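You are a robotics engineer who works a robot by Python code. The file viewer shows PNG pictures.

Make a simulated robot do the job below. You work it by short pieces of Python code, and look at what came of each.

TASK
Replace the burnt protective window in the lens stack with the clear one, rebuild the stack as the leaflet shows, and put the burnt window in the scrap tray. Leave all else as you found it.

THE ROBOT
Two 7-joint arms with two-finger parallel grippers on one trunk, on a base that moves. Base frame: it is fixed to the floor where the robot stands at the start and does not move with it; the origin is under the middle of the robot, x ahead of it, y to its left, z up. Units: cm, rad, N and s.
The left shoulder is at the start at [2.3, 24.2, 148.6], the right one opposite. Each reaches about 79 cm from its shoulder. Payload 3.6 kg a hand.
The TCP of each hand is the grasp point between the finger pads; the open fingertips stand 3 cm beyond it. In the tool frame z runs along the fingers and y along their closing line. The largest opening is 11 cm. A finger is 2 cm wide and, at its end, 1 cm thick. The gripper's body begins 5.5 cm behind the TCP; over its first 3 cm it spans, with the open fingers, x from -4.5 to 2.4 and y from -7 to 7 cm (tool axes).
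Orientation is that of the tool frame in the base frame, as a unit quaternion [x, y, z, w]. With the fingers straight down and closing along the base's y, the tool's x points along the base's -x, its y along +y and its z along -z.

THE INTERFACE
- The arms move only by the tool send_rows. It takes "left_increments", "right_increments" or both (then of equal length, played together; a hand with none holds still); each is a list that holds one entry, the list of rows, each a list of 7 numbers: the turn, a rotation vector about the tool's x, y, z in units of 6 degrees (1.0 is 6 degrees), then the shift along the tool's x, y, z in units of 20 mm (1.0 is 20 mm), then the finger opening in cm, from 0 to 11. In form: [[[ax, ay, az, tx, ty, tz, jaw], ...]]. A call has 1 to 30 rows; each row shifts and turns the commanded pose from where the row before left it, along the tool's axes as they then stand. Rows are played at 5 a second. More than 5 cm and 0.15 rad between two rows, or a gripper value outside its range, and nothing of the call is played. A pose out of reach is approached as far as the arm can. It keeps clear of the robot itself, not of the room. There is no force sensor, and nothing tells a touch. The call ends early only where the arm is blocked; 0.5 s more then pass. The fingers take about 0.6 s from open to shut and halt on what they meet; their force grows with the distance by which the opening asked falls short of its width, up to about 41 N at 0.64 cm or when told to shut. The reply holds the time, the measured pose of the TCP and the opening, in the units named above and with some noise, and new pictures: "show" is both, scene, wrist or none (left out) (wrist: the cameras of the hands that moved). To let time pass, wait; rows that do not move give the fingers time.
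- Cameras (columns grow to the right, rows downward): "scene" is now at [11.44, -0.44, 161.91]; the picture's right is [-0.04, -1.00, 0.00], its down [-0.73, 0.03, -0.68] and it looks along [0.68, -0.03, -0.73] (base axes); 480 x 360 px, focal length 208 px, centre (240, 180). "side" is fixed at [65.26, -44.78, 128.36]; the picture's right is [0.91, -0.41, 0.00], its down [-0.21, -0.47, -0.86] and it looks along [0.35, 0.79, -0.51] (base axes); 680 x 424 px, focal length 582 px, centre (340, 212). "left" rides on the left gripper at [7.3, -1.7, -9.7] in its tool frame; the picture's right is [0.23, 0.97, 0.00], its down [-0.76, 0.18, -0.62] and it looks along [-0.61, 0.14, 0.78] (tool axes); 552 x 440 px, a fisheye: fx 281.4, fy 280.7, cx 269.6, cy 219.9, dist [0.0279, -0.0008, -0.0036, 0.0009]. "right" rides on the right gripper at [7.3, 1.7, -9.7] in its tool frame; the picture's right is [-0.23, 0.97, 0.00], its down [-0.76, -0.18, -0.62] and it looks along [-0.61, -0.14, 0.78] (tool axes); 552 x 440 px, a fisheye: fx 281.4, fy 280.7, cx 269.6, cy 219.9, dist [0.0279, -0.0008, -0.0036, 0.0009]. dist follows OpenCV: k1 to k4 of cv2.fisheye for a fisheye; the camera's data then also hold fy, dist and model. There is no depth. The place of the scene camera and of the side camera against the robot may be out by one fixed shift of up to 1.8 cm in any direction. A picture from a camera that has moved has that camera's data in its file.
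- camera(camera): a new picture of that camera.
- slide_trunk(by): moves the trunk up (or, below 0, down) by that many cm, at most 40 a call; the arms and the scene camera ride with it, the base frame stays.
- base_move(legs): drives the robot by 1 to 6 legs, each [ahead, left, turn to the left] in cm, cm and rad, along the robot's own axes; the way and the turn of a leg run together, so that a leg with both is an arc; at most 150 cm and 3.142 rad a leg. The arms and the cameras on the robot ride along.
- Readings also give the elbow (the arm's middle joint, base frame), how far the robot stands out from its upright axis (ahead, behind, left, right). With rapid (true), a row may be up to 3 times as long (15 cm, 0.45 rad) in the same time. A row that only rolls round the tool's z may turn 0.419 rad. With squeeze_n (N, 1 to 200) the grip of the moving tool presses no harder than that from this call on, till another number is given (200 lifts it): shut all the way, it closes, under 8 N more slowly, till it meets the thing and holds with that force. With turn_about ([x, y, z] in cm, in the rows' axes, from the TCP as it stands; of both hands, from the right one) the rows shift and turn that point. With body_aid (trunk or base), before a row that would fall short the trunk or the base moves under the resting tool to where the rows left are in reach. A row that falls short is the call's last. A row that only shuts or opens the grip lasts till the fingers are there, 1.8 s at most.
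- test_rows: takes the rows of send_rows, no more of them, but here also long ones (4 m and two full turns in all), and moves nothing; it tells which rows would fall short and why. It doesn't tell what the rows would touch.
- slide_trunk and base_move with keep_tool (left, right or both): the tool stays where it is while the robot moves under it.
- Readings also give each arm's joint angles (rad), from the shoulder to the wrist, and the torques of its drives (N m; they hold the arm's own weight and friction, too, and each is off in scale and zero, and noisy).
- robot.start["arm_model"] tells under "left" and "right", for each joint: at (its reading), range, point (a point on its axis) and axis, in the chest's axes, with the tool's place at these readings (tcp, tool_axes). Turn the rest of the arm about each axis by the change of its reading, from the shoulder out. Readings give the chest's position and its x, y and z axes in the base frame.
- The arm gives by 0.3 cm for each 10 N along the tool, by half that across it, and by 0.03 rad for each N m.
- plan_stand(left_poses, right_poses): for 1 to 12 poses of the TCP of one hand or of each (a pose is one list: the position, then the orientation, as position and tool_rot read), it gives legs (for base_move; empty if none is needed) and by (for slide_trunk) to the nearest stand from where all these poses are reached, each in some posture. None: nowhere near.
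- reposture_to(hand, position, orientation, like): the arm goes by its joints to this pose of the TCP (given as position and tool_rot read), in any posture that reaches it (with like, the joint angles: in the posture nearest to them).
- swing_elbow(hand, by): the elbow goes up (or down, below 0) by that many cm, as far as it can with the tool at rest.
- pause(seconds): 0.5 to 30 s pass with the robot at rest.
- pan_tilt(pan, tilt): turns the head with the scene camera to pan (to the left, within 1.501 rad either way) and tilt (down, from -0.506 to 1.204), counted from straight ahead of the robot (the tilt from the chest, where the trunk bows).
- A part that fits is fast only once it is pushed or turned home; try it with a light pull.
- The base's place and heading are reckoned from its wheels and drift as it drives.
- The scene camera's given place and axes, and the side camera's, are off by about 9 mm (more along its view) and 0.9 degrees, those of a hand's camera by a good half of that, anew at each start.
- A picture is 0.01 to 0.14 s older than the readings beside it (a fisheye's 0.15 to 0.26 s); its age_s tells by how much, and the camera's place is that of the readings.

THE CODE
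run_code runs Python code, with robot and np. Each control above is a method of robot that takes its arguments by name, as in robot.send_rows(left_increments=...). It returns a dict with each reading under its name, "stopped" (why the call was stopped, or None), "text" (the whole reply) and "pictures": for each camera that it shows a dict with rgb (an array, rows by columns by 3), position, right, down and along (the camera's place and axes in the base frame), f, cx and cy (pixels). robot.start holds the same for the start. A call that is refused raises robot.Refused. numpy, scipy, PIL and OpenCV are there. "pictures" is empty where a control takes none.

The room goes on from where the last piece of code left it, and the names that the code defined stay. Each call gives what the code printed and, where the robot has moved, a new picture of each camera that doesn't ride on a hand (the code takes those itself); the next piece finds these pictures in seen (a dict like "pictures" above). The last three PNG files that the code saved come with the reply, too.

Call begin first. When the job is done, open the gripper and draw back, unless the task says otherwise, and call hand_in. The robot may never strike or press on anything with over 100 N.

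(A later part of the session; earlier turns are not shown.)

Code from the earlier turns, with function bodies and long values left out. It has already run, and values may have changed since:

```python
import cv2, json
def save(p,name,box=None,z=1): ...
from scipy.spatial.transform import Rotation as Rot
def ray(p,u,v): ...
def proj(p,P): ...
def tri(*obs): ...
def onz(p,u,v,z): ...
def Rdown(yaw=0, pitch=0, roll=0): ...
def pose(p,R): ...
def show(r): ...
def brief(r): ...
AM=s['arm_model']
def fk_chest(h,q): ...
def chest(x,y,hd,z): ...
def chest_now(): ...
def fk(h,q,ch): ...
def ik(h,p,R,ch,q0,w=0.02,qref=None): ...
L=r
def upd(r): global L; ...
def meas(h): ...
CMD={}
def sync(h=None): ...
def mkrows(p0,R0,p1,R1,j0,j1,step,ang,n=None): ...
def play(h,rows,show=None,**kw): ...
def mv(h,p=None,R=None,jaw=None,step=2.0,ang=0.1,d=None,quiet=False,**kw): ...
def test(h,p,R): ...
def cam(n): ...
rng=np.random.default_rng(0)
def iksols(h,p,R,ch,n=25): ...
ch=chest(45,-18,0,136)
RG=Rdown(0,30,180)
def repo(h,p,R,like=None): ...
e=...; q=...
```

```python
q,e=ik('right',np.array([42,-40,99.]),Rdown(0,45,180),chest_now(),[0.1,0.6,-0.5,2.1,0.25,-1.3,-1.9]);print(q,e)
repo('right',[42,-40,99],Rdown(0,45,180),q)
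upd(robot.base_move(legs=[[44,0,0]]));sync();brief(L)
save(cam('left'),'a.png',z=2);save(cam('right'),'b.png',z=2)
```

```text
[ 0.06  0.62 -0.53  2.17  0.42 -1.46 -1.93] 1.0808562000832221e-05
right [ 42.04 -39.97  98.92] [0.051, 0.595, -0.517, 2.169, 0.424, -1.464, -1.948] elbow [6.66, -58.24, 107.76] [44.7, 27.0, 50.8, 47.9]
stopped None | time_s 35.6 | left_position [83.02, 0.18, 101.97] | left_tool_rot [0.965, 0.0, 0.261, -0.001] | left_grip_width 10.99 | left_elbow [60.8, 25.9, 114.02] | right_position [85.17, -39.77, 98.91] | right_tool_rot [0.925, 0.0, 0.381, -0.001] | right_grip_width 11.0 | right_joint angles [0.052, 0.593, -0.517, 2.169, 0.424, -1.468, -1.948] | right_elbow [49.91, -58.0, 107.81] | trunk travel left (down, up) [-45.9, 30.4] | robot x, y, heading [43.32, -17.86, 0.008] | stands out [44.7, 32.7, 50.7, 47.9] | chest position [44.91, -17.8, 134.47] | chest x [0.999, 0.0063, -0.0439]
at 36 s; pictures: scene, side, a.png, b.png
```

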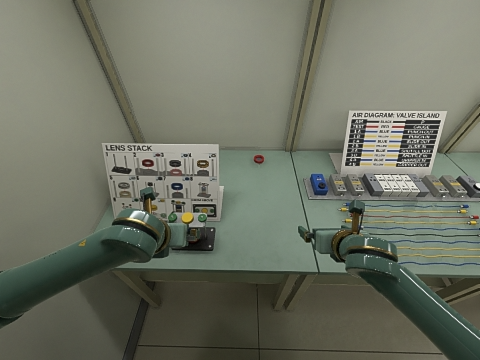

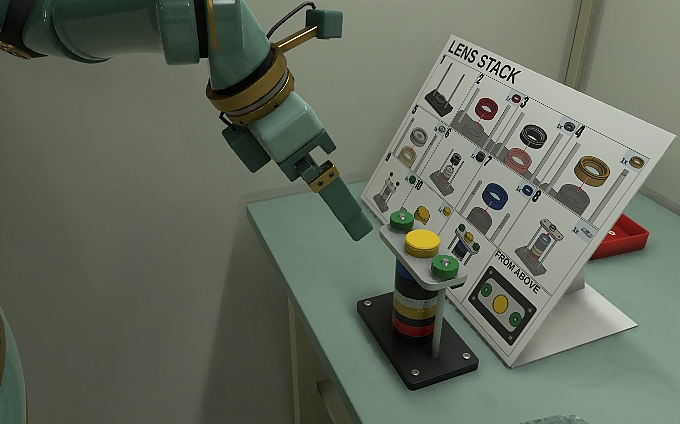

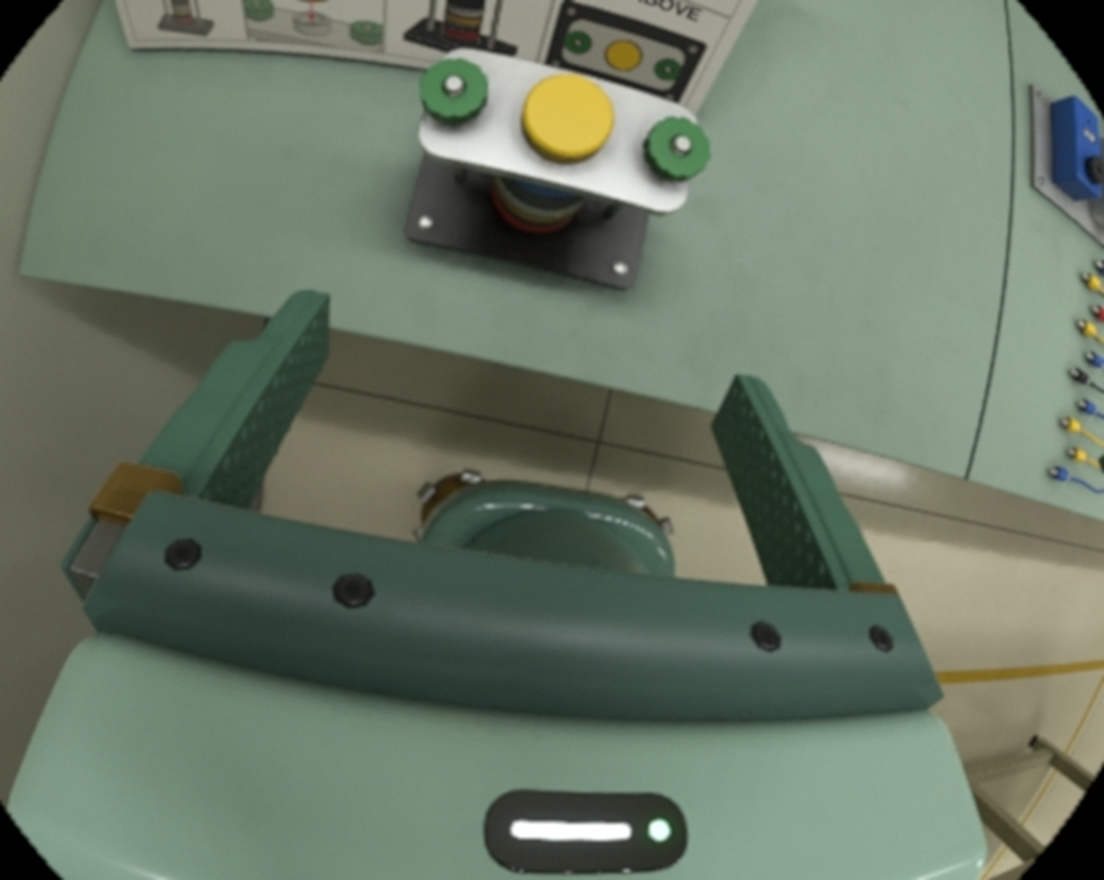

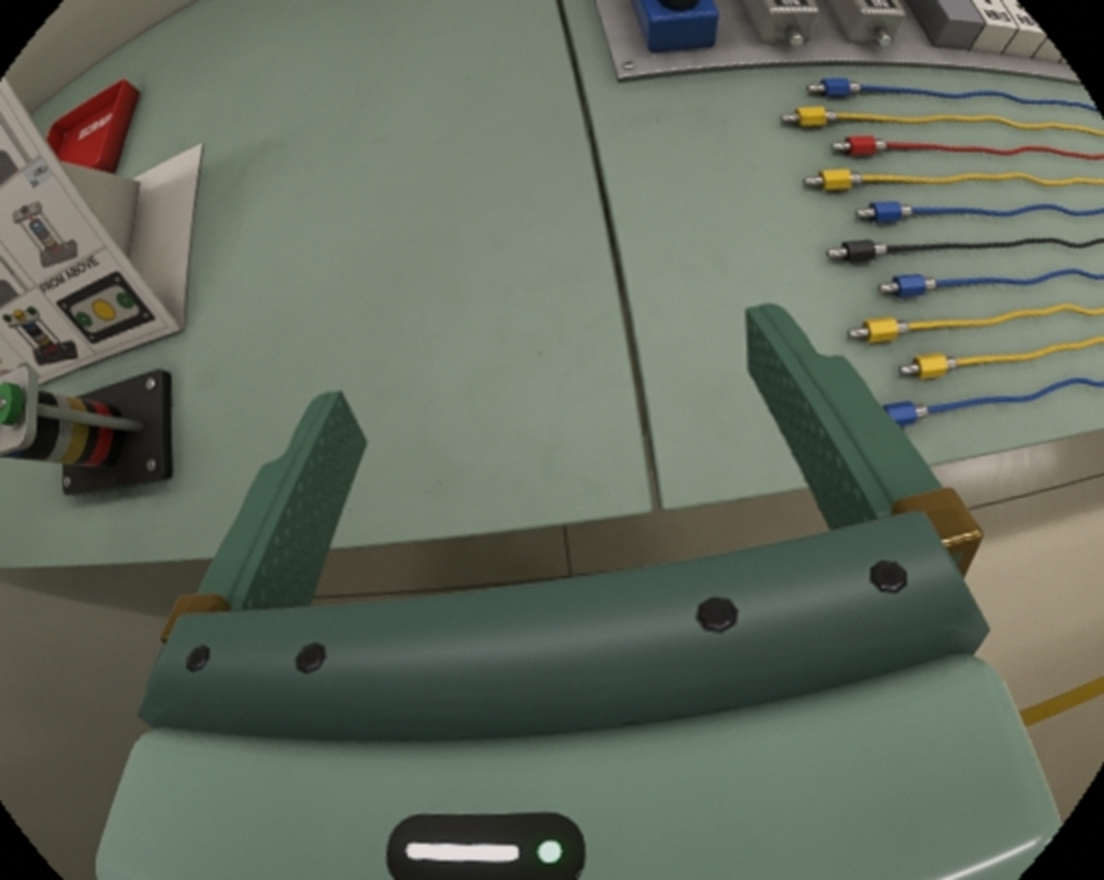

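```python
def rect(p,center,right,up,w,h,ppc):
    us,vs=np.meshgrid((np.arange(int(w*ppc))+.5)/ppc-w/2,(np.arange(int(h*ppc))+.5)/ppc-h/2)
    P=np.array(center)+us[...,None]*np.array(right)-vs[...,None]*np.array(up)
    uv=proj(p,P.reshape(-1,3)).reshape(*us.shape,2).astype(np.float32)
    return cv2.remap(p['rgb'],uv[...,0],uv[...,1],cv2.INTER_CUBIC)
def camavg(n,k=3):
    ps=[cam(n) for i in range(k)];p=dict(ps[-1])
    p['rgb']=np.mean([q['rgb'] for q in ps],0).round().astype(np.uint8)
    for key in('position','right','down','along'):p[key]=np.mean([q[key] for q in ps],0)
    return p
print(test('left',[104,0,102],Rdown(0,70,180)))
mv('left',[95,2,105],Rdown(0,70,180),step=3,ang=.14)
LP=[]
for y in(1,12,23):
    mv('left',[106,y,101],step=3);LP.append(camavg('left'));print(L['left_elbow'],L['stands out'])
upv=np.array([14.7,0,26.6]);upv/=np.linalg.norm(upv)
for i,(p,y) in enumerate(zip(LP,(1,12,23))):
    save(rect(p,[111.5,y,94],[0,-1,0],upv,24,20,45),'abc'[i]+'.png')
```

```text
every row is in reach
left at [ 95.12   2.   104.9 ] err [ 0.12  0.   -0.1 ] rot [ 0.16  0.2  -0.03] w 10.99
left at [106.09   0.95 100.85] err [ 0.09 -0.05 -0.15] rot [ 0.23  0.04 -0.12] w 10.99
[66.69, 19.13, 113.95] [66.2, 32.7, 44.6, 47.9]
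left at [106.15  12.05 100.95] err [ 0.15  0.05 -0.05] rot [ 0.13  0.04 -0.19] w 10.99
[64.09, 25.62, 116.62] [66.3, 32.7, 50.4, 47.9]
left at [106.15  22.85 100.9 ] err [ 0.15 -0.15 -0.1 ] rot [ 0.13  0.04 -0.19] w 10.99
[62.17, 28.6, 118.88] [66.4, 32.7, 53.5, 47.9]
at 41 s; pictures: scene, side, a.png, b.png, c.png
```

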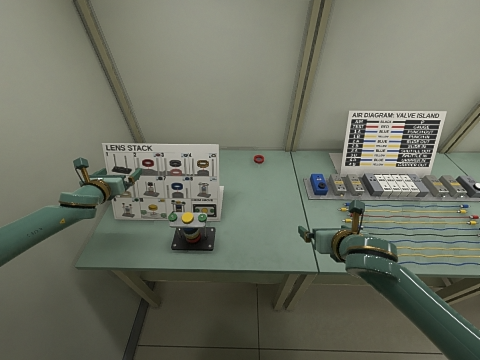

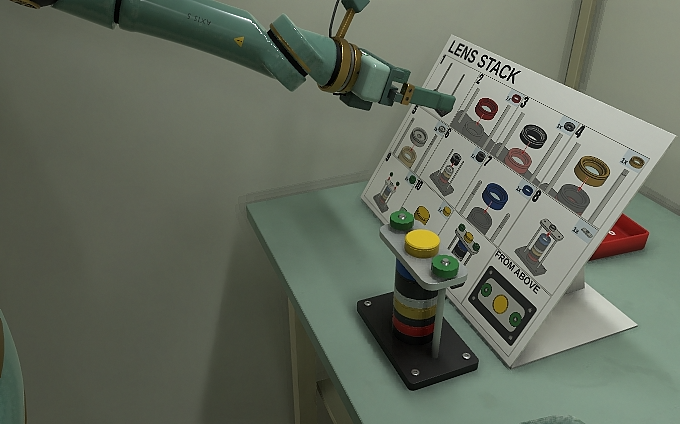

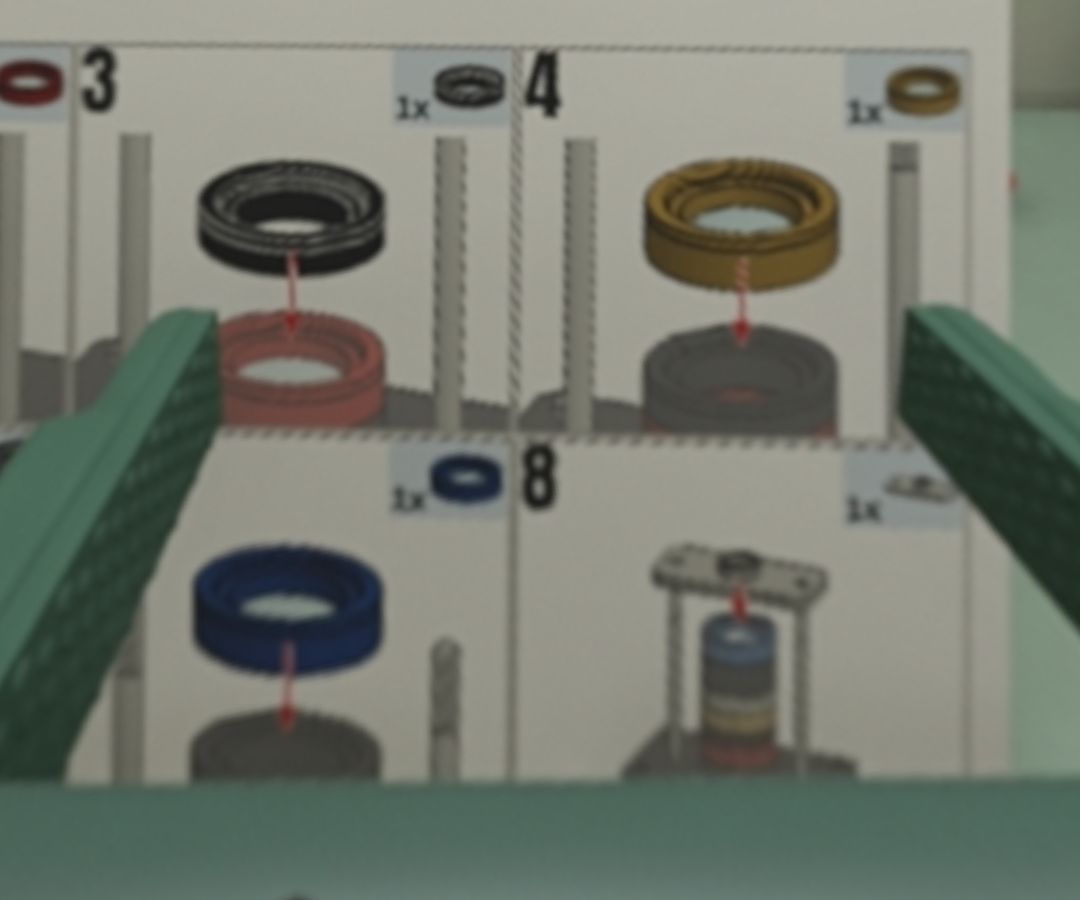

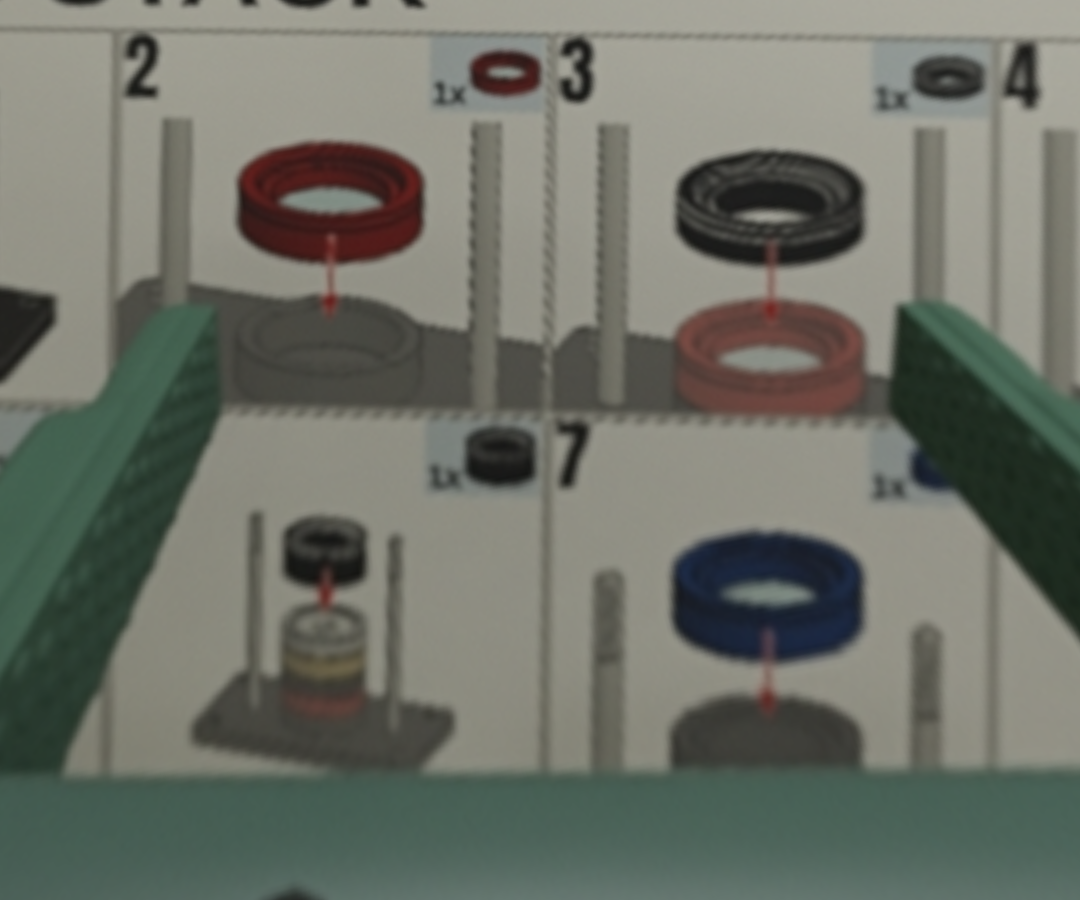

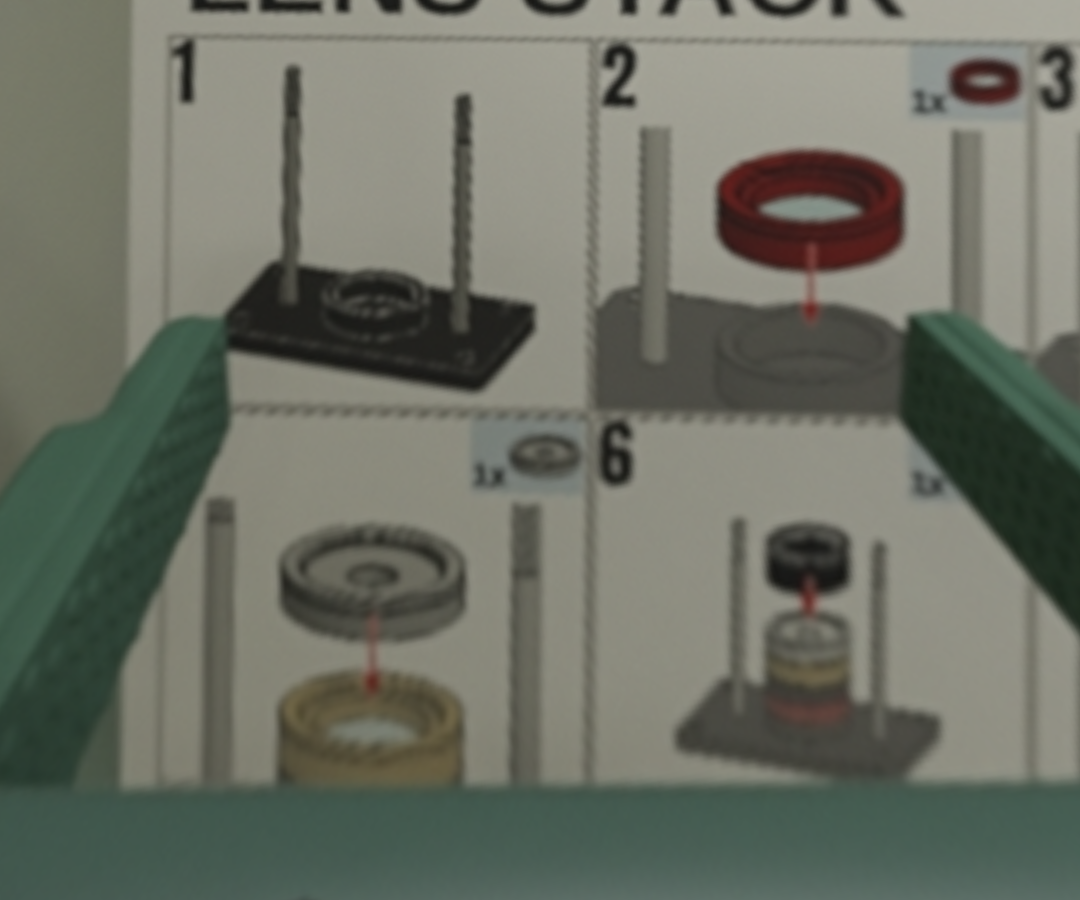

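```python
mv('left',[98,20,97],Rdown(0,55,180),step=3)
mv('left',[98,21,88],step=3);p=camavg('left');LP.append(p)
save(rect(p,[105.5,21,83],[0,-1,0],upv,26,14,45),'a.png')
mv('left',[92,16,89],Rdown(-25,60,180),step=3);p=camavg('left');LP.append(p)
save(rect(p,[105.5,10,83],[0,-1,0],upv,24,14,45),'b.png');save(p,'c.png',z=2)
```

```text
left at [97.97 20.14 96.9 ] err [-0.03  0.14 -0.1 ] rot [0.15 0.23 0.21] w 10.99
left at [97.9  21.05 88.06] err [-0.1   0.05  0.06] rot [0.15 0.23 0.21] w 10.99
left at [92.   16.17 88.97] err [ 0.    0.17 -0.03] rot [0.21 0.26 0.02] w 10.99
at 45 s; pictures: scene, side, a.png, b.png, c.png
```

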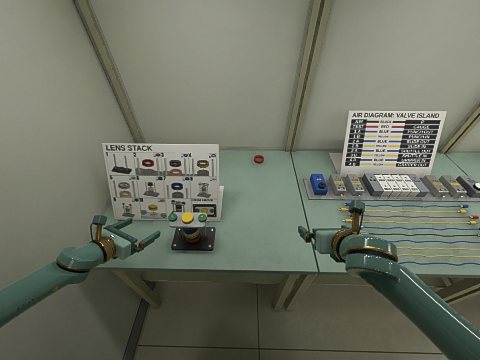

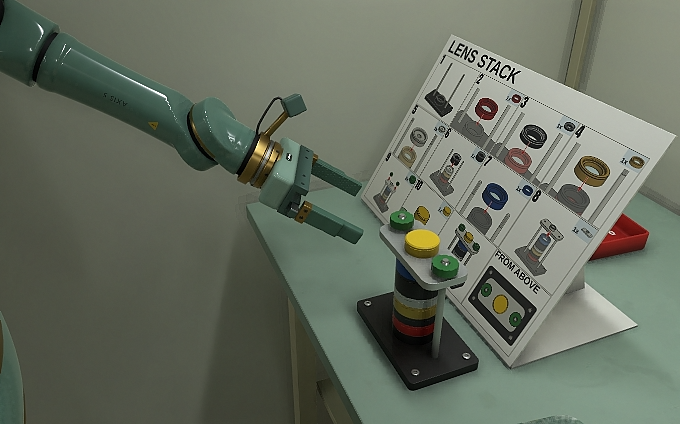

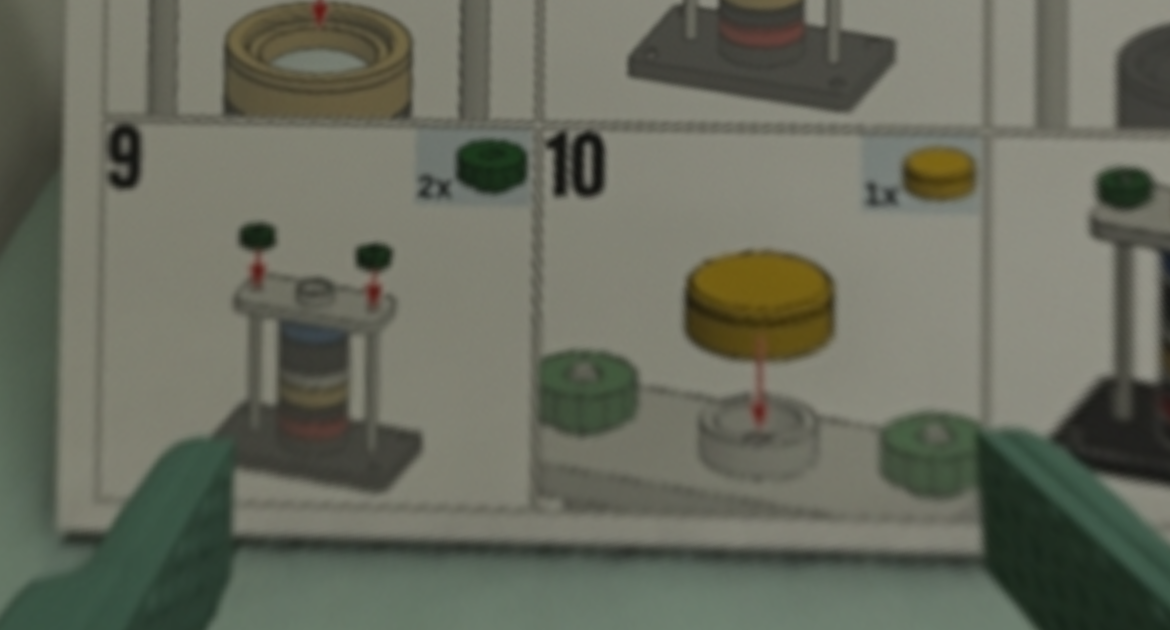

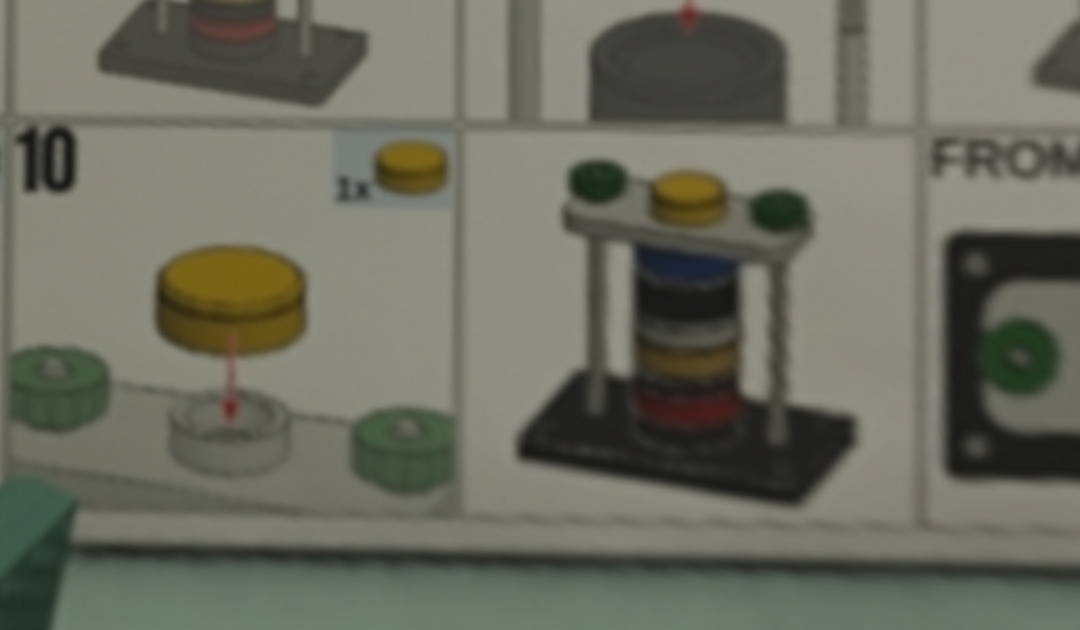

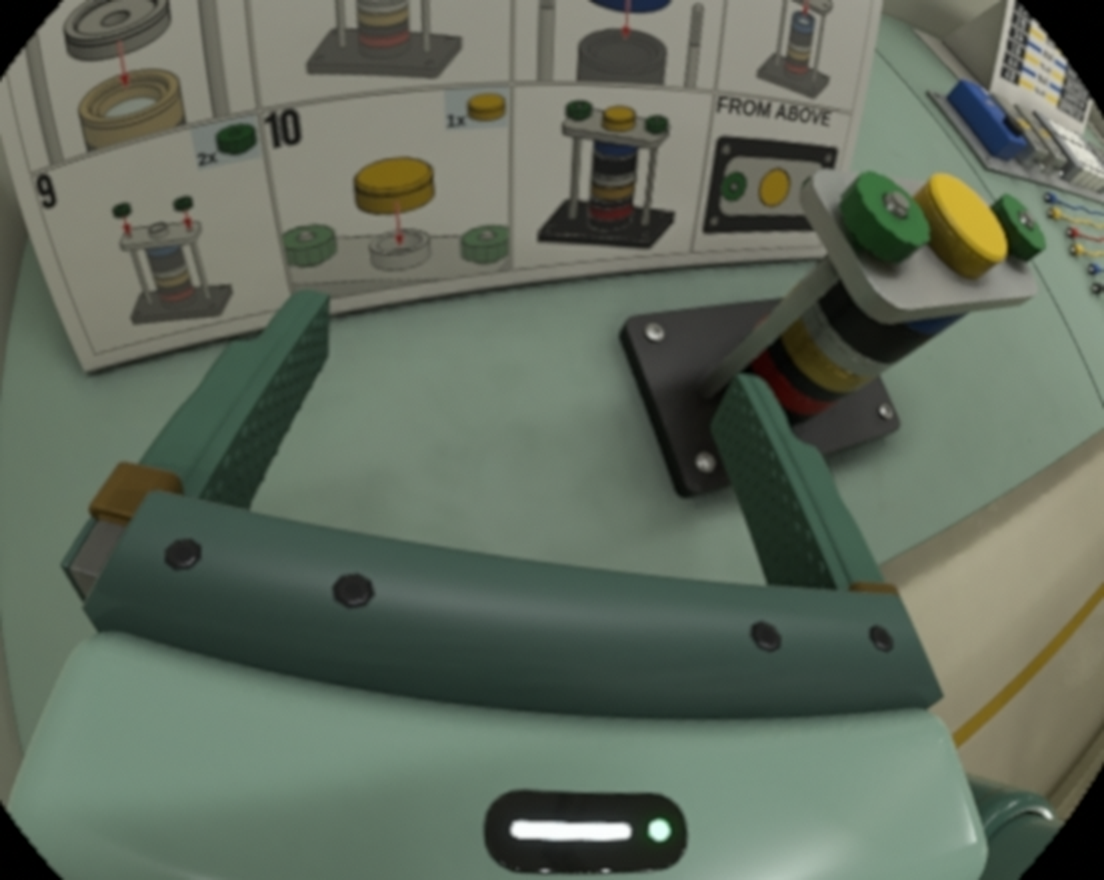

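```python
mv('left',[84,12,104],Rdown(0,50,180),step=3)
mv('left',[80,2,108],Rdown(0,55,180),step=3);print(L['left_joint angles'],L['left_elbow'])
print(test('right',[82,-50,96],Rdown(-30,-15,180)))
for m,q,e in iksols('right',[82,-50,96],Rdown(-30,-15,180),chest_now(),10)[:4]: print(round(m,2),q,e)
```

```text
left at [ 83.99  11.92 104.02] err [-0.01 -0.08  0.02] rot [0.06 0.2  0.15] w 10.99
left at [ 79.98   1.98 107.8 ] err [-0.02 -0.02 -0.2 ] rot [ 0.05 -0.03 -0.1 ] w 10.99
[0.649, 0.951, -1.309, 2.51, 0.443, -1.836, -1.143] [58.84, 30.41, 117.79]
every row is in reach
0.89 [ 0.86  0.98 -1.17  1.62  1.94 -1.76 -1.5 ] [ 61.93 -66.19 121.89]
0.86 [ 1.21  1.01 -1.67  1.62 -2.    1.49  0.68] [ 64.31 -66.63 126.78]
0.77 [ 1.3   1.   -1.8   1.62  2.03 -1.42 -1.62] [ 64.97 -66.51 128.03]
0.64 [ 0.94  1.   -1.28  1.62 -2.22  1.7   0.59] [ 62.47 -66.43 123.06]
at 48 s; pictures: scene, side
```

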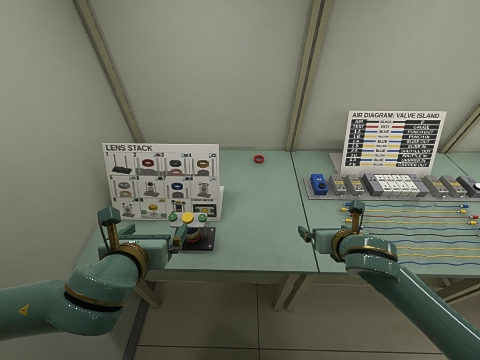

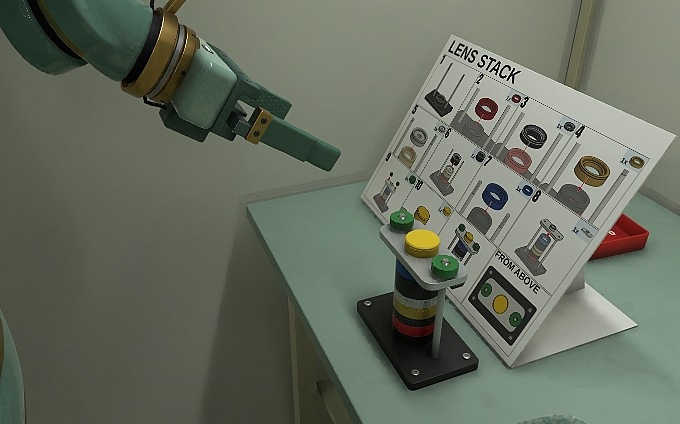

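```python
upd(robot.base_move(legs=[[-24,-6,0]]));sync()
upd(robot.slide_trunk(by=-22));sync();brief(L)
print(test('right',[42,-72,78],Rdown(-75,-20,180)))
mv('right',[42,-72,78],Rdown(-75,-20,180),step=3,ang=.14)
pb=cam('right');save(pb,'a.png',z=2);print(L['right_joint angles'],L['right_elbow'])
```

```text
stopped None | time_s 53.9 | left_position [57.2, -3.91, 80.46] | left_tool_rot [0.922, 0.001, 0.388, -0.002] | left_grip_width 10.99 | left_elbow [36.33, 23.93, 93.14] | right_position [61.33, -45.81, 77.08] | right_tool_rot [0.924, 0.002, 0.382, 0.0] | right_grip_width 11.0 | right_joint angles [0.216, 0.831, -0.749, 2.332, 0.344, -1.511, -1.616] | right_elbow [31.26, -69.52, 90.02] | trunk travel left (down, up) [-23.9, 52.4] | robot x, y, heading [19.0, -23.7, 0.009] | stands out [44.7, 30.5, 54.6, 53.4] | chest position [26.67, -23.68, 112.7] | chest x [0.9786, 0.0084, -0.2057]
every row is in reach
right at [ 41.88 -71.73  77.8 ] err [-0.12  0.27 -0.2 ] rot [0.1  0.25 0.06] w 11.0
[-0.796, 2.447, -0.771, 1.995, 0.721, 0.686, -0.752] [49.17, -69.46, 122.76]
at 57 s; pictures: scene, side, a.png
```

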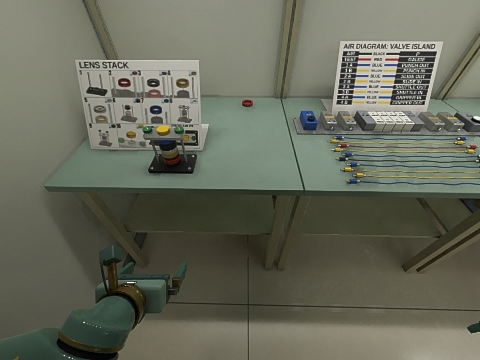

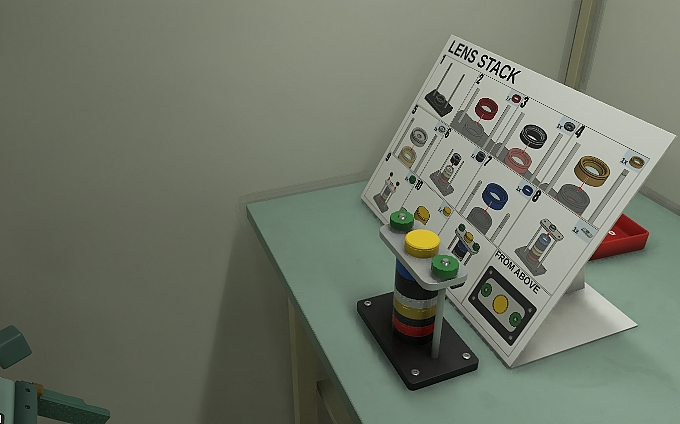

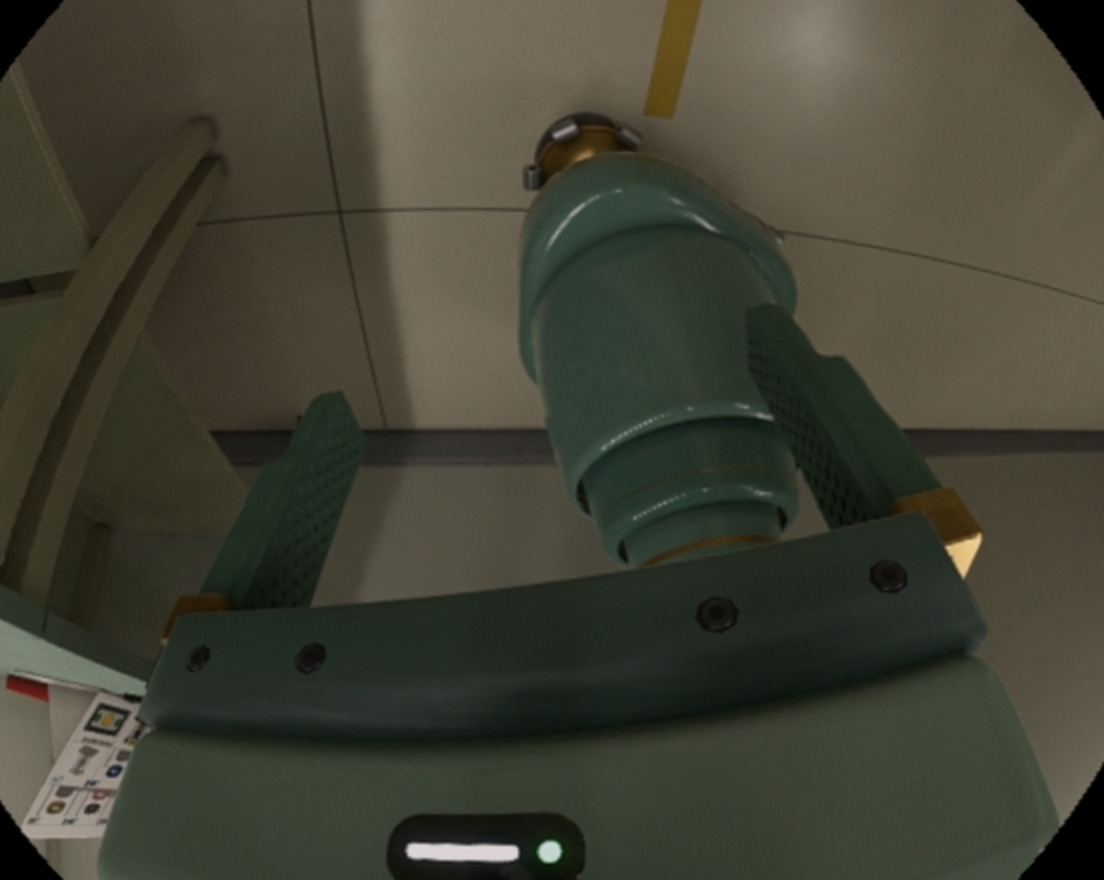

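```python
def onplane(p,u,v,P0,n):
    o,d=ray(p,u,v);n=np.array(n,float);return o+d*((np.array(P0)-o)@n)/(d@n)
for uv in[(604,550),(790,525),(572,500),(800,500),(522,350)]:
    print(onplane(pb,uv[0]/2,uv[1]/2,[19,-23.7,0],[-.4,1,0])-[19,-23.7,0])
print('wheel',onz(pb,530/2,178/2,6)-[19,-23.7,0],onz(pb,580/2,115/2,6)-[19,-23.7,0])
for X,Y,H in[(57,-14,0.0),(56,-18,.25),(55,-20,.35),(54,-22,.45)]:
  for pit in(30,45):
    ch=chest(X,Y,H,112.7);R=Rdown(0,pit,180);p=np.array([138,-26,79.2])-3*R[:,2]
    q,e=ik('right',p,R,ch,[1.0,.4,-.6,.8,0.3,-.6,-1.9]);print(X,Y,H,pit,q,round(e,2),fk('right',q,ch)[2][[1,3]].round(0).tolist())
```

```text
[11.23  4.49 61.48]
[-9.18 -3.67 63.63]
[14.16  5.66 54.01]
[-11.03  -4.41  60.96]
[18.65  7.46 27.25]
wheel [ 16.48 -10.08   6.  ] [  9.57 -21.39   6.  ]
57 -14 0.0 30 [ 1.51 -0.1  -1.22  0.19  1.2  -0.94 -2.51] 2.66 [[66.0, -38.0, 112.0], [96.0, -32.0, 105.0]]
57 -14 0.0 45 [ 1.38 -0.06 -0.95  0.36  0.64 -0.8  -2.36] 0.0 [[66.0, -38.0, 112.0], [95.0, -34.0, 102.0]]
56 -18 0.25 30 [ 1.31  0.16 -0.52  0.57  0.68 -1.3  -2.35] 0.0 [[71.0, -39.0, 112.0], [100.0, -35.0, 100.0]]
56 -18 0.25 45 [ 1.11  0.3  -0.67  0.96  0.52 -1.16 -2.12] 0.0 [[71.0, -39.0, 112.0], [97.0, -40.0, 95.0]]
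55 -20 0.35 30 [ 1.26  0.3  -0.6   0.7   0.79 -1.36 -2.24] 0.0 [[72.0, -40.0, 112.0], [100.0, -37.0, 99.0]]
55 -20 0.35 45 [ 1.06  0.4  -0.63  1.03  0.54 -1.21 -2.07] 0.0 [[72.0, -40.0, 112.0], [98.0, -41.0, 95.0]]
54 -22 0.45 30 [ 1.23  0.46 -0.7   0.8   0.91 -1.38 -2.14] 0.0 [[73.0, -40.0, 112.0], [101.0, -39.0, 99.0]]
54 -22 0.45 45 [ 1.02  0.51 -0.61  1.09  0.57 -1.24 -2.  ] 0.0 [[73.0, -40.0, 112.0], [99.0, -42.0, 95.0]]
at 57 s; pictures: none, as the robot has not moved
```

```python
def base_to(x,y,hd,**kw):
    X,Y,H=L['robot x, y, heading'];dx,dy=x-X,y-Y;legs=[]
    if abs(hd-H)>0.01: legs.append([0.,0.,float(hd-H)]);H=hd
    if np.hypot(dx,dy)>0.3: legs.append([float(dx*np.cos(H)+dy*np.sin(H)),float(-dx*np.sin(H)+dy*np.cos(H)),0.])
    r=upd(robot.base_move(legs=legs,**kw));sync();print('base',r['robot x, y, heading'],r['stands out']);return r
qL=np.array([0.15,0.1,-0.1,2.3,0.2,-0.6,-1.5]);p,R,pts=fk('left',qL,chest_now());print(p,R[:,2],pts[[3,5]])
repo('left',p,R,qL)
base_to(19,-20,0.25)
RF=Rdown(0,40,180)
q,e=ik('right',np.array([85,-27,98.]),RF,chest_now(),[1.1,.5,-.9,1.3,0.6,-1.4,-2.0]);print(q,e,fk('right',q,chest_now())[2][3])
```

```text
[72.51 -2.97 98.95] [ 0.98 -0.13  0.14] [[29.59  3.35 80.98]
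 [53.87 -0.46 96.29]]
left [72.66 -2.87 98.86] [1.271, 1.035, -1.628, 2.297, -0.342, -1.442, 0.527] elbow [44.2, 25.99, 103.08] [57.6, 30.5, 55.8, 61.4]
base [19.32, -20.15, 0.252] [57.6, 32.0, 55.8, 61.5]
[ 1.15  0.54 -0.7   1.85  1.27 -2.25 -1.42] 0.00011902220488970634 [ 61.1  -48.97  97.79]
at 62 s; pictures: scene, side
```

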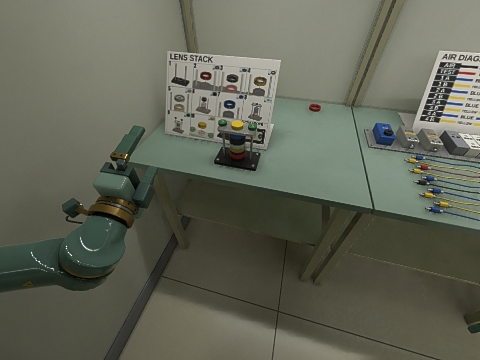

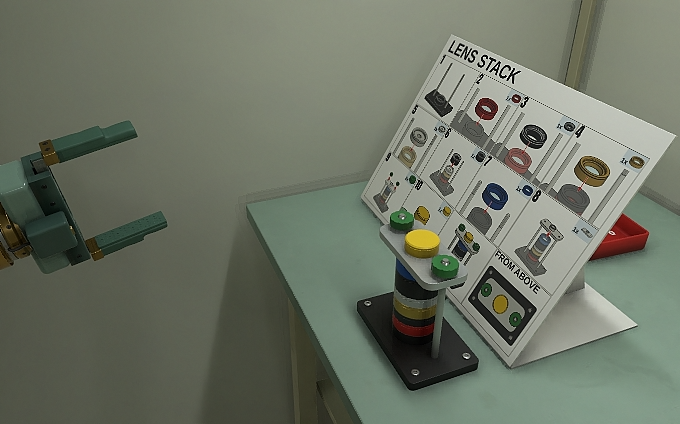

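```python
base_to(17,-24,0.25)
Ru=Rdown(0,160,180);pu=[46,6,130]
for m,q,e in iksols('left',pu,Ru,chest_now(),12)[:4]: print(round(m,2),q,e)
print(test('left',pu,Ru))
repo('left',pu,Ru)
q,e=ik('right',np.array([82,-27,96.]),RF,chest_now(),[1.1,.5,-.9,1.3,0.6,-1.4,-2.0]);print(q,e,fk('right',q,chest_now())[2][3])
```

```text
base [16.8, -24.26, 0.255] [57.5, 31.2, 55.7, 61.5]
left hand would fall short: row 5, 6, 7, 8, 9 (row 5: joint 4 at its end (1 is at the shoulder); short by 1.1 cm and 0.052 rad; the last pose is in reach with the trunk moved by 10.0 cm; with body_aid the robot looks for a place from which the rows are in reach)
Traceback (most recent call last):
  File "code18", line 6, in <module>
    repo('left',pu,Ru)
    ~~~~^^^^^^^^^^^^^^
  File "code10", line 4, in repo
    r=upd(robot.reposture_to(hand=h,position=[float(x) for x in p],orientation=[float(x) for x in Rot.from_matrix(R).as_quat()],**kw))
          ~~~~~~~~~~~~~~~~~~^^^^^^^^^^^^^^^^^^^^^^^^^^^^^^^^^^^^^^^^^^^^^^^^^^^^^^^^^^^^^^^^^^^^^^^^^^^^^^^^^^^^^^^^^^^^^^^^^^^^^^^^^
Refused: it found no way there; nothing moved
at 63 s; pictures: scene, side
```

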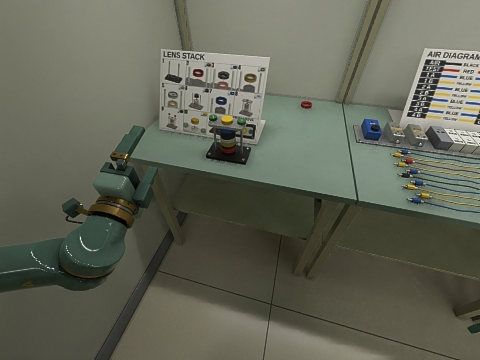

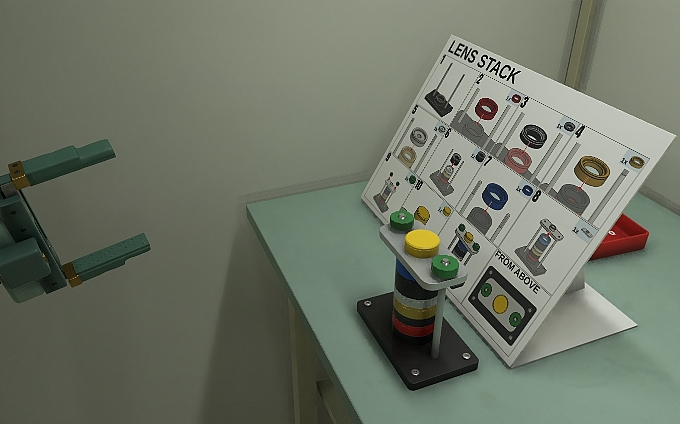

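```python
pu=[56,8,129]
for m,q,e in iksols('left',pu,Ru,chest_now(),12)[:4]: print(round(m,2),q,e)
t=test('left',pu,Ru);print(t)
if t.startswith('every'): mv('left',pu,Ru,step=3,ang=.14)
else: repo('left',pu,Ru)
print(L['left_elbow'],L['left_joint angles'])
q,e=ik('right',np.array([82,-27,96.]),RF,chest_now(),[1.1,.5,-.9,1.3,0.6,-1.4,-2.0]);print(q,e,fk('right',q,chest_now())[2][3])
mv('right',[50,-70,98],Rdown(-60,10,180),step=3,ang=.14)
repo('right',[72,-35,98],RF,q)
```

```text
0.23 [ 0.67 -0.11  0.    2.28  1.92 -0.2   1.48] [36.47  2.66 85.85]
0.23 [ 0.69  0.16 -0.15  2.28  1.15  0.17  2.17] [34.87 10.55 86.3 ]
0.23 [ 0.76  0.45 -0.33  2.28  1.4   0.53  1.85] [33.37 18.51 89.53]
0.23 [ 0.79  0.51 -0.38  2.28 -1.43 -0.61 -1.01] [33.08 20.09 90.6 ]
every row is in reach
left at [ 55.93   8.22 128.98] err [-0.07  0.22 -0.02] rot [ 0.15 -0.08  0.21] w 10.99
[31.53, 30.87, 113.33] [1.85, 1.026, -1.698, 2.288, -0.752, -1.754, -0.475]
[ 1.15  0.44 -0.76  1.8   1.18 -2.23 -1.38] 8.136499185498384e-05 [ 58.72 -49.93  96.8 ]
right at [ 49.96 -70.18  98.2 ] err [-0.04 -0.18  0.2 ] rot [-0.18  0.05  0.27] w 11.0
right [ 71.94 -34.88  98.  ] [1.545, 0.974, -1.281, 2.32, 1.545, -2.091, -0.958] elbow [56.79, -63.82, 108.11] [54.7, 31.3, 55.9, 55.2]
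at 72 s; pictures: scene, side
```

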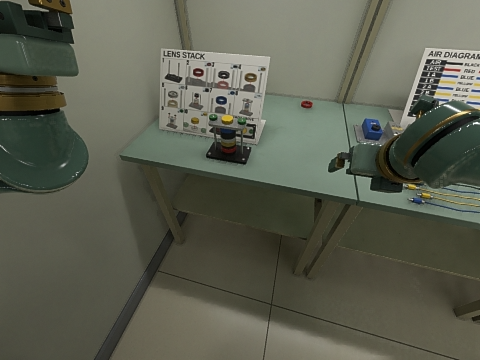

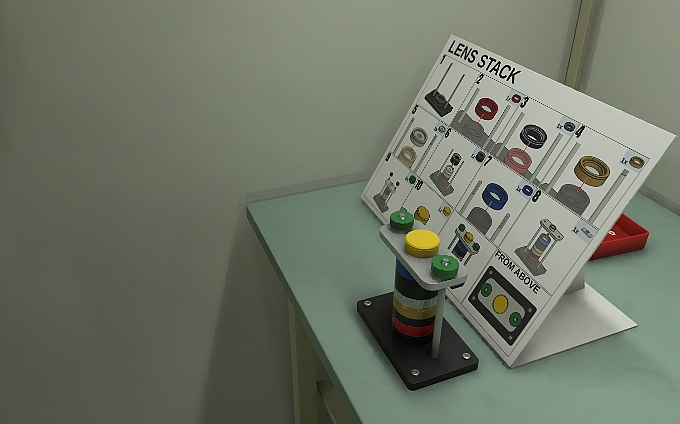

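```python
base_to(57.5,-21,0.255);brief(L)
print(test('right',[130,-27,93],RF))
```

```text
base [56.82, -21.13, 0.251] [54.8, 30.4, 55.8, 55.3]
stopped None | time_s 77.7 | left_position [95.72, 10.78, 128.83] | left_tool_rot [0.175, -0.001, 0.985, 0.0] | left_grip_width 10.99 | left_elbow [71.34, 33.55, 113.51] | right_position [111.67, -32.41, 97.88] | right_tool_rot [0.94, -0.001, 0.341, -0.001] | right_grip_width 11.0 | right_joint angles [1.543, 0.976, -1.279, 2.321, 1.545, -2.089, -0.956] | right_elbow [96.67, -60.73, 108.38] | trunk travel left (down, up) [-23.8, 52.5] | robot x, y, heading [56.82, -21.13, 0.251] | stands out [54.8, 30.4, 55.8, 55.3] | chest position [63.98, -19.32, 112.46] | chest x [0.9467, 0.2439, -0.2102]
every row is in reach
at 78 s; pictures: scene, side
```

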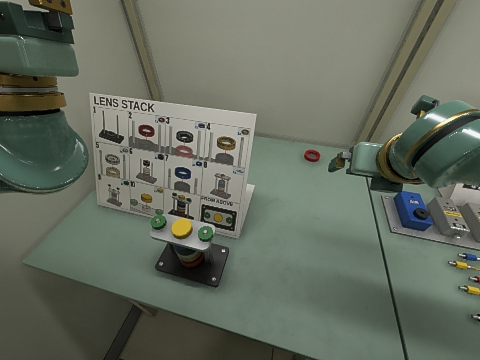

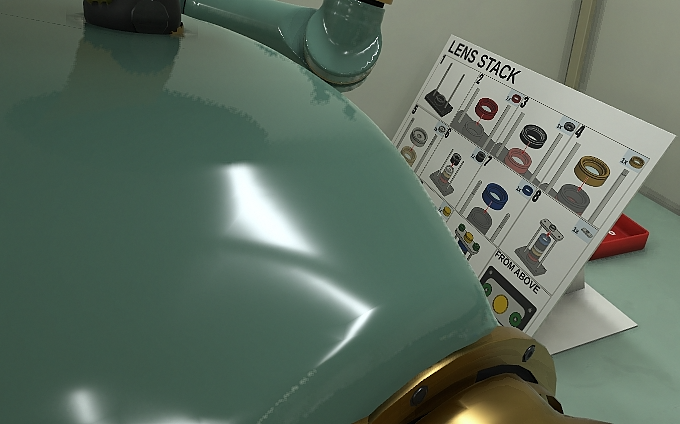

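```python
mv('right',[128,-24,92],RF,step=3);p1=camavg('right');save(p1,'a.png',z=2);print(L['right_elbow'])
mv('right',[134,-27,88],RF,step=3);p2=camavg('right');save(p2,'b.png',z=2);print(L['right_elbow'],L['right_joint angles'])
```

```text
right at [128.03 -24.15  92.36] err [ 0.03 -0.15  0.36] rot [ 0.15  0.27 -0.07] w 11.0
[101.36, -49.1, 104.33]
right at [134.11 -26.83  88.23] err [0.11 0.17 0.23] rot [ 0.25  0.12 -0.03] w 11.0
[101.54, -47.49, 103.23] [1.447, 0.497, -1.265, 1.176, 1.066, -1.372, -1.749]
at 80 s; pictures: scene, side, a.png, b.png
```

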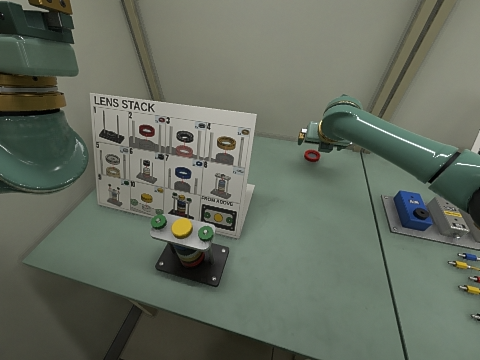

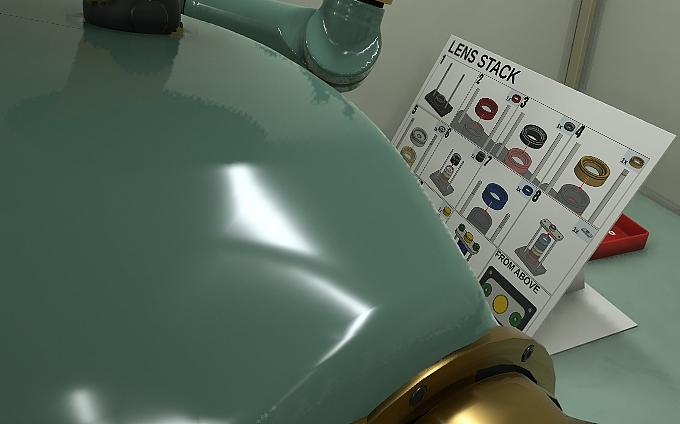

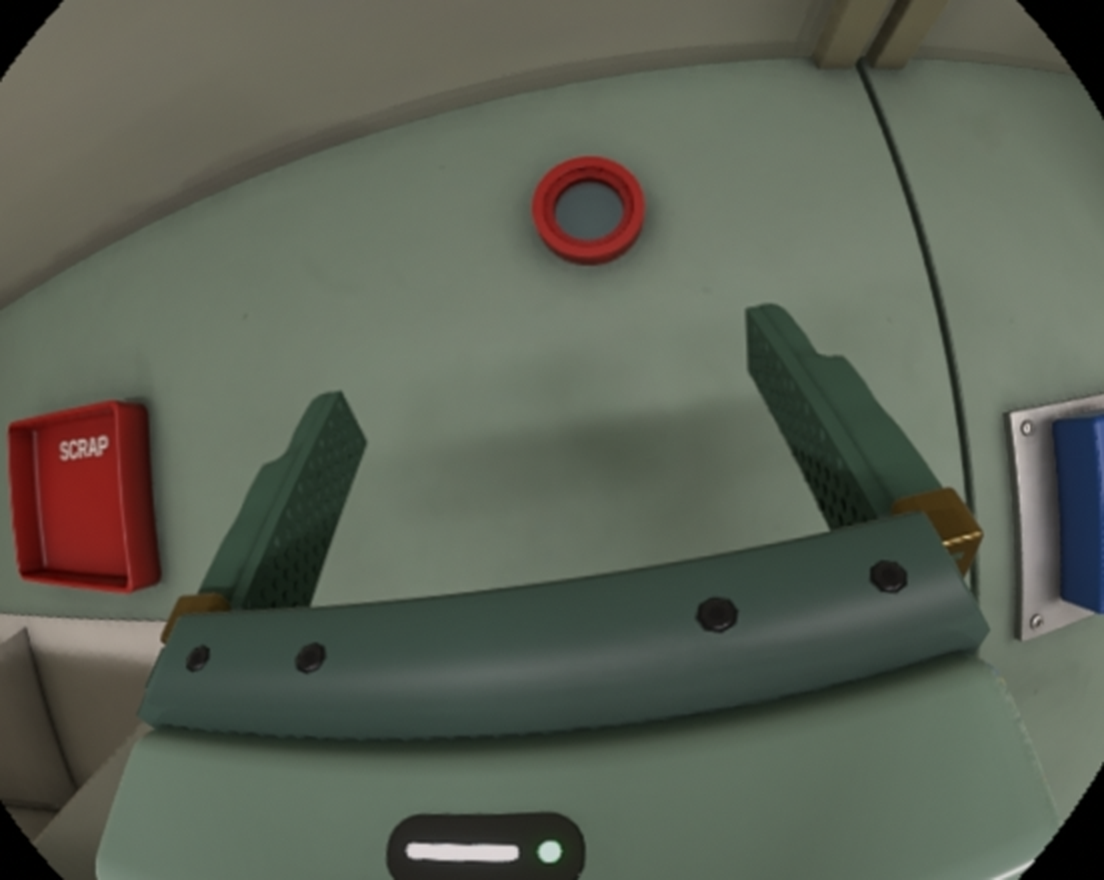

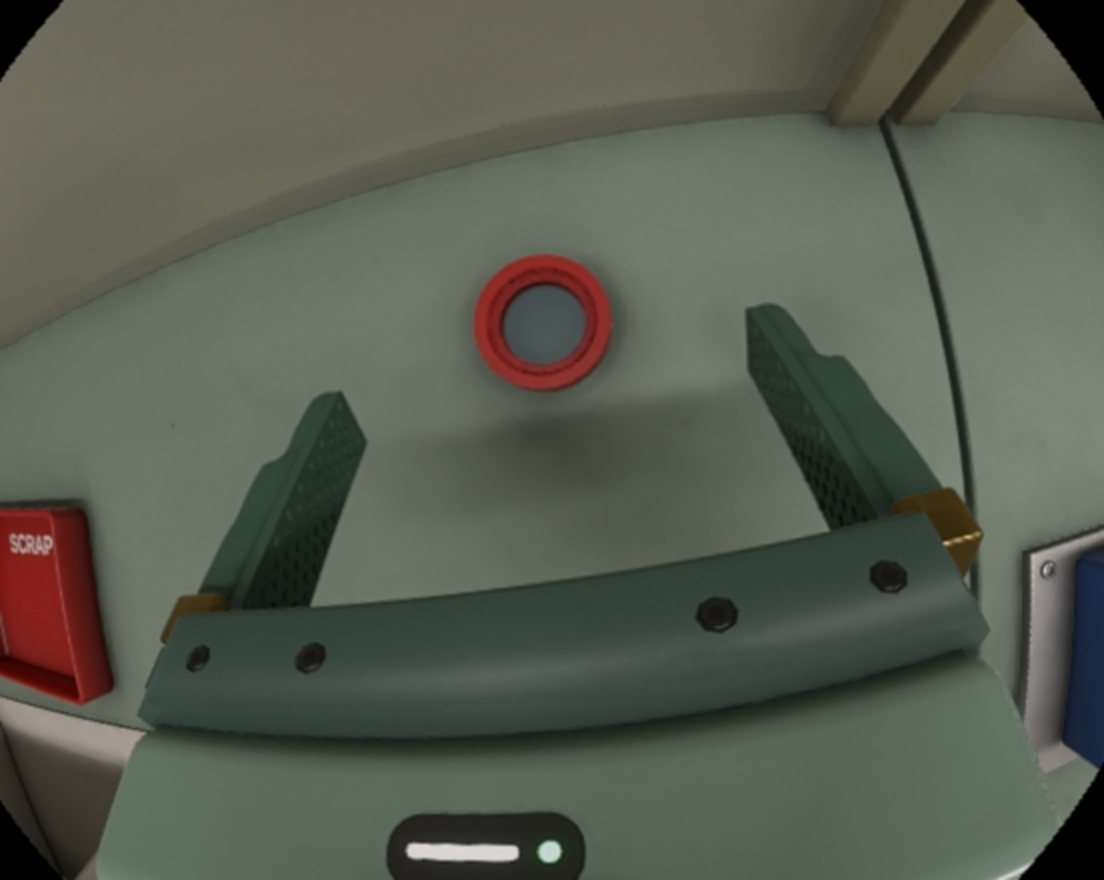

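```python
X,e=tri((p1,589/2,207/2),(p2,543/2,321/2));print(X,e)
def snap(h,k=2):
    ps=[];P=[];Q=[]
    for i in range(k):
        r=robot.camera(camera=h);ps.append(r['pictures'][h])
        if h+'_position' in r:P.append(r[h+'_position']);Q.append(r[h+'_tool_rot'])
    p=dict(ps[-1]);p['rgb']=np.mean([q['rgb'] for q in ps],0).round().astype(np.uint8)
    for key in('position','right','down','along'):p[key]=np.mean([q[key] for q in ps],0)
    p['hand']=h
    p['nomR']=Rot.from_matrix(np.stack([p['right'],p['down'],p['along']],1)).as_matrix();p['nomP']=p['position'].copy()
    if P:p['tp']=np.mean(P,0);p['tR']=Rot.from_quat(Q).mean().as_matrix()
    return p
r=robot.camera(camera='right');print(r.keys());print(r['text'])
for i in range(4):
    r=robot.camera(camera='right');print(r['pictures']['right']['position'].tolist(),r['pictures']['right']['along'].tolist(),r.get('right_position'),r.get('right_tool_rot'))
```

```text
[138.82 -26.3   78.76] [0.04, 0.04]
dict_keys(['stopped', 'text', 'taken', 'pictures'])
taken
[133.44, -28.5, 100.33] [0.0356, 0.1441, -0.9889] None None
[133.44, -28.5, 100.33] [0.0356, 0.1441, -0.9889] None None
[133.44, -28.5, 100.33] [0.0356, 0.1441, -0.9889] None None
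[133.44, -28.5, 100.33] [0.0356, 0.1441, -0.9889] None None
at 80 s; pictures: none, as the robot has not moved
```

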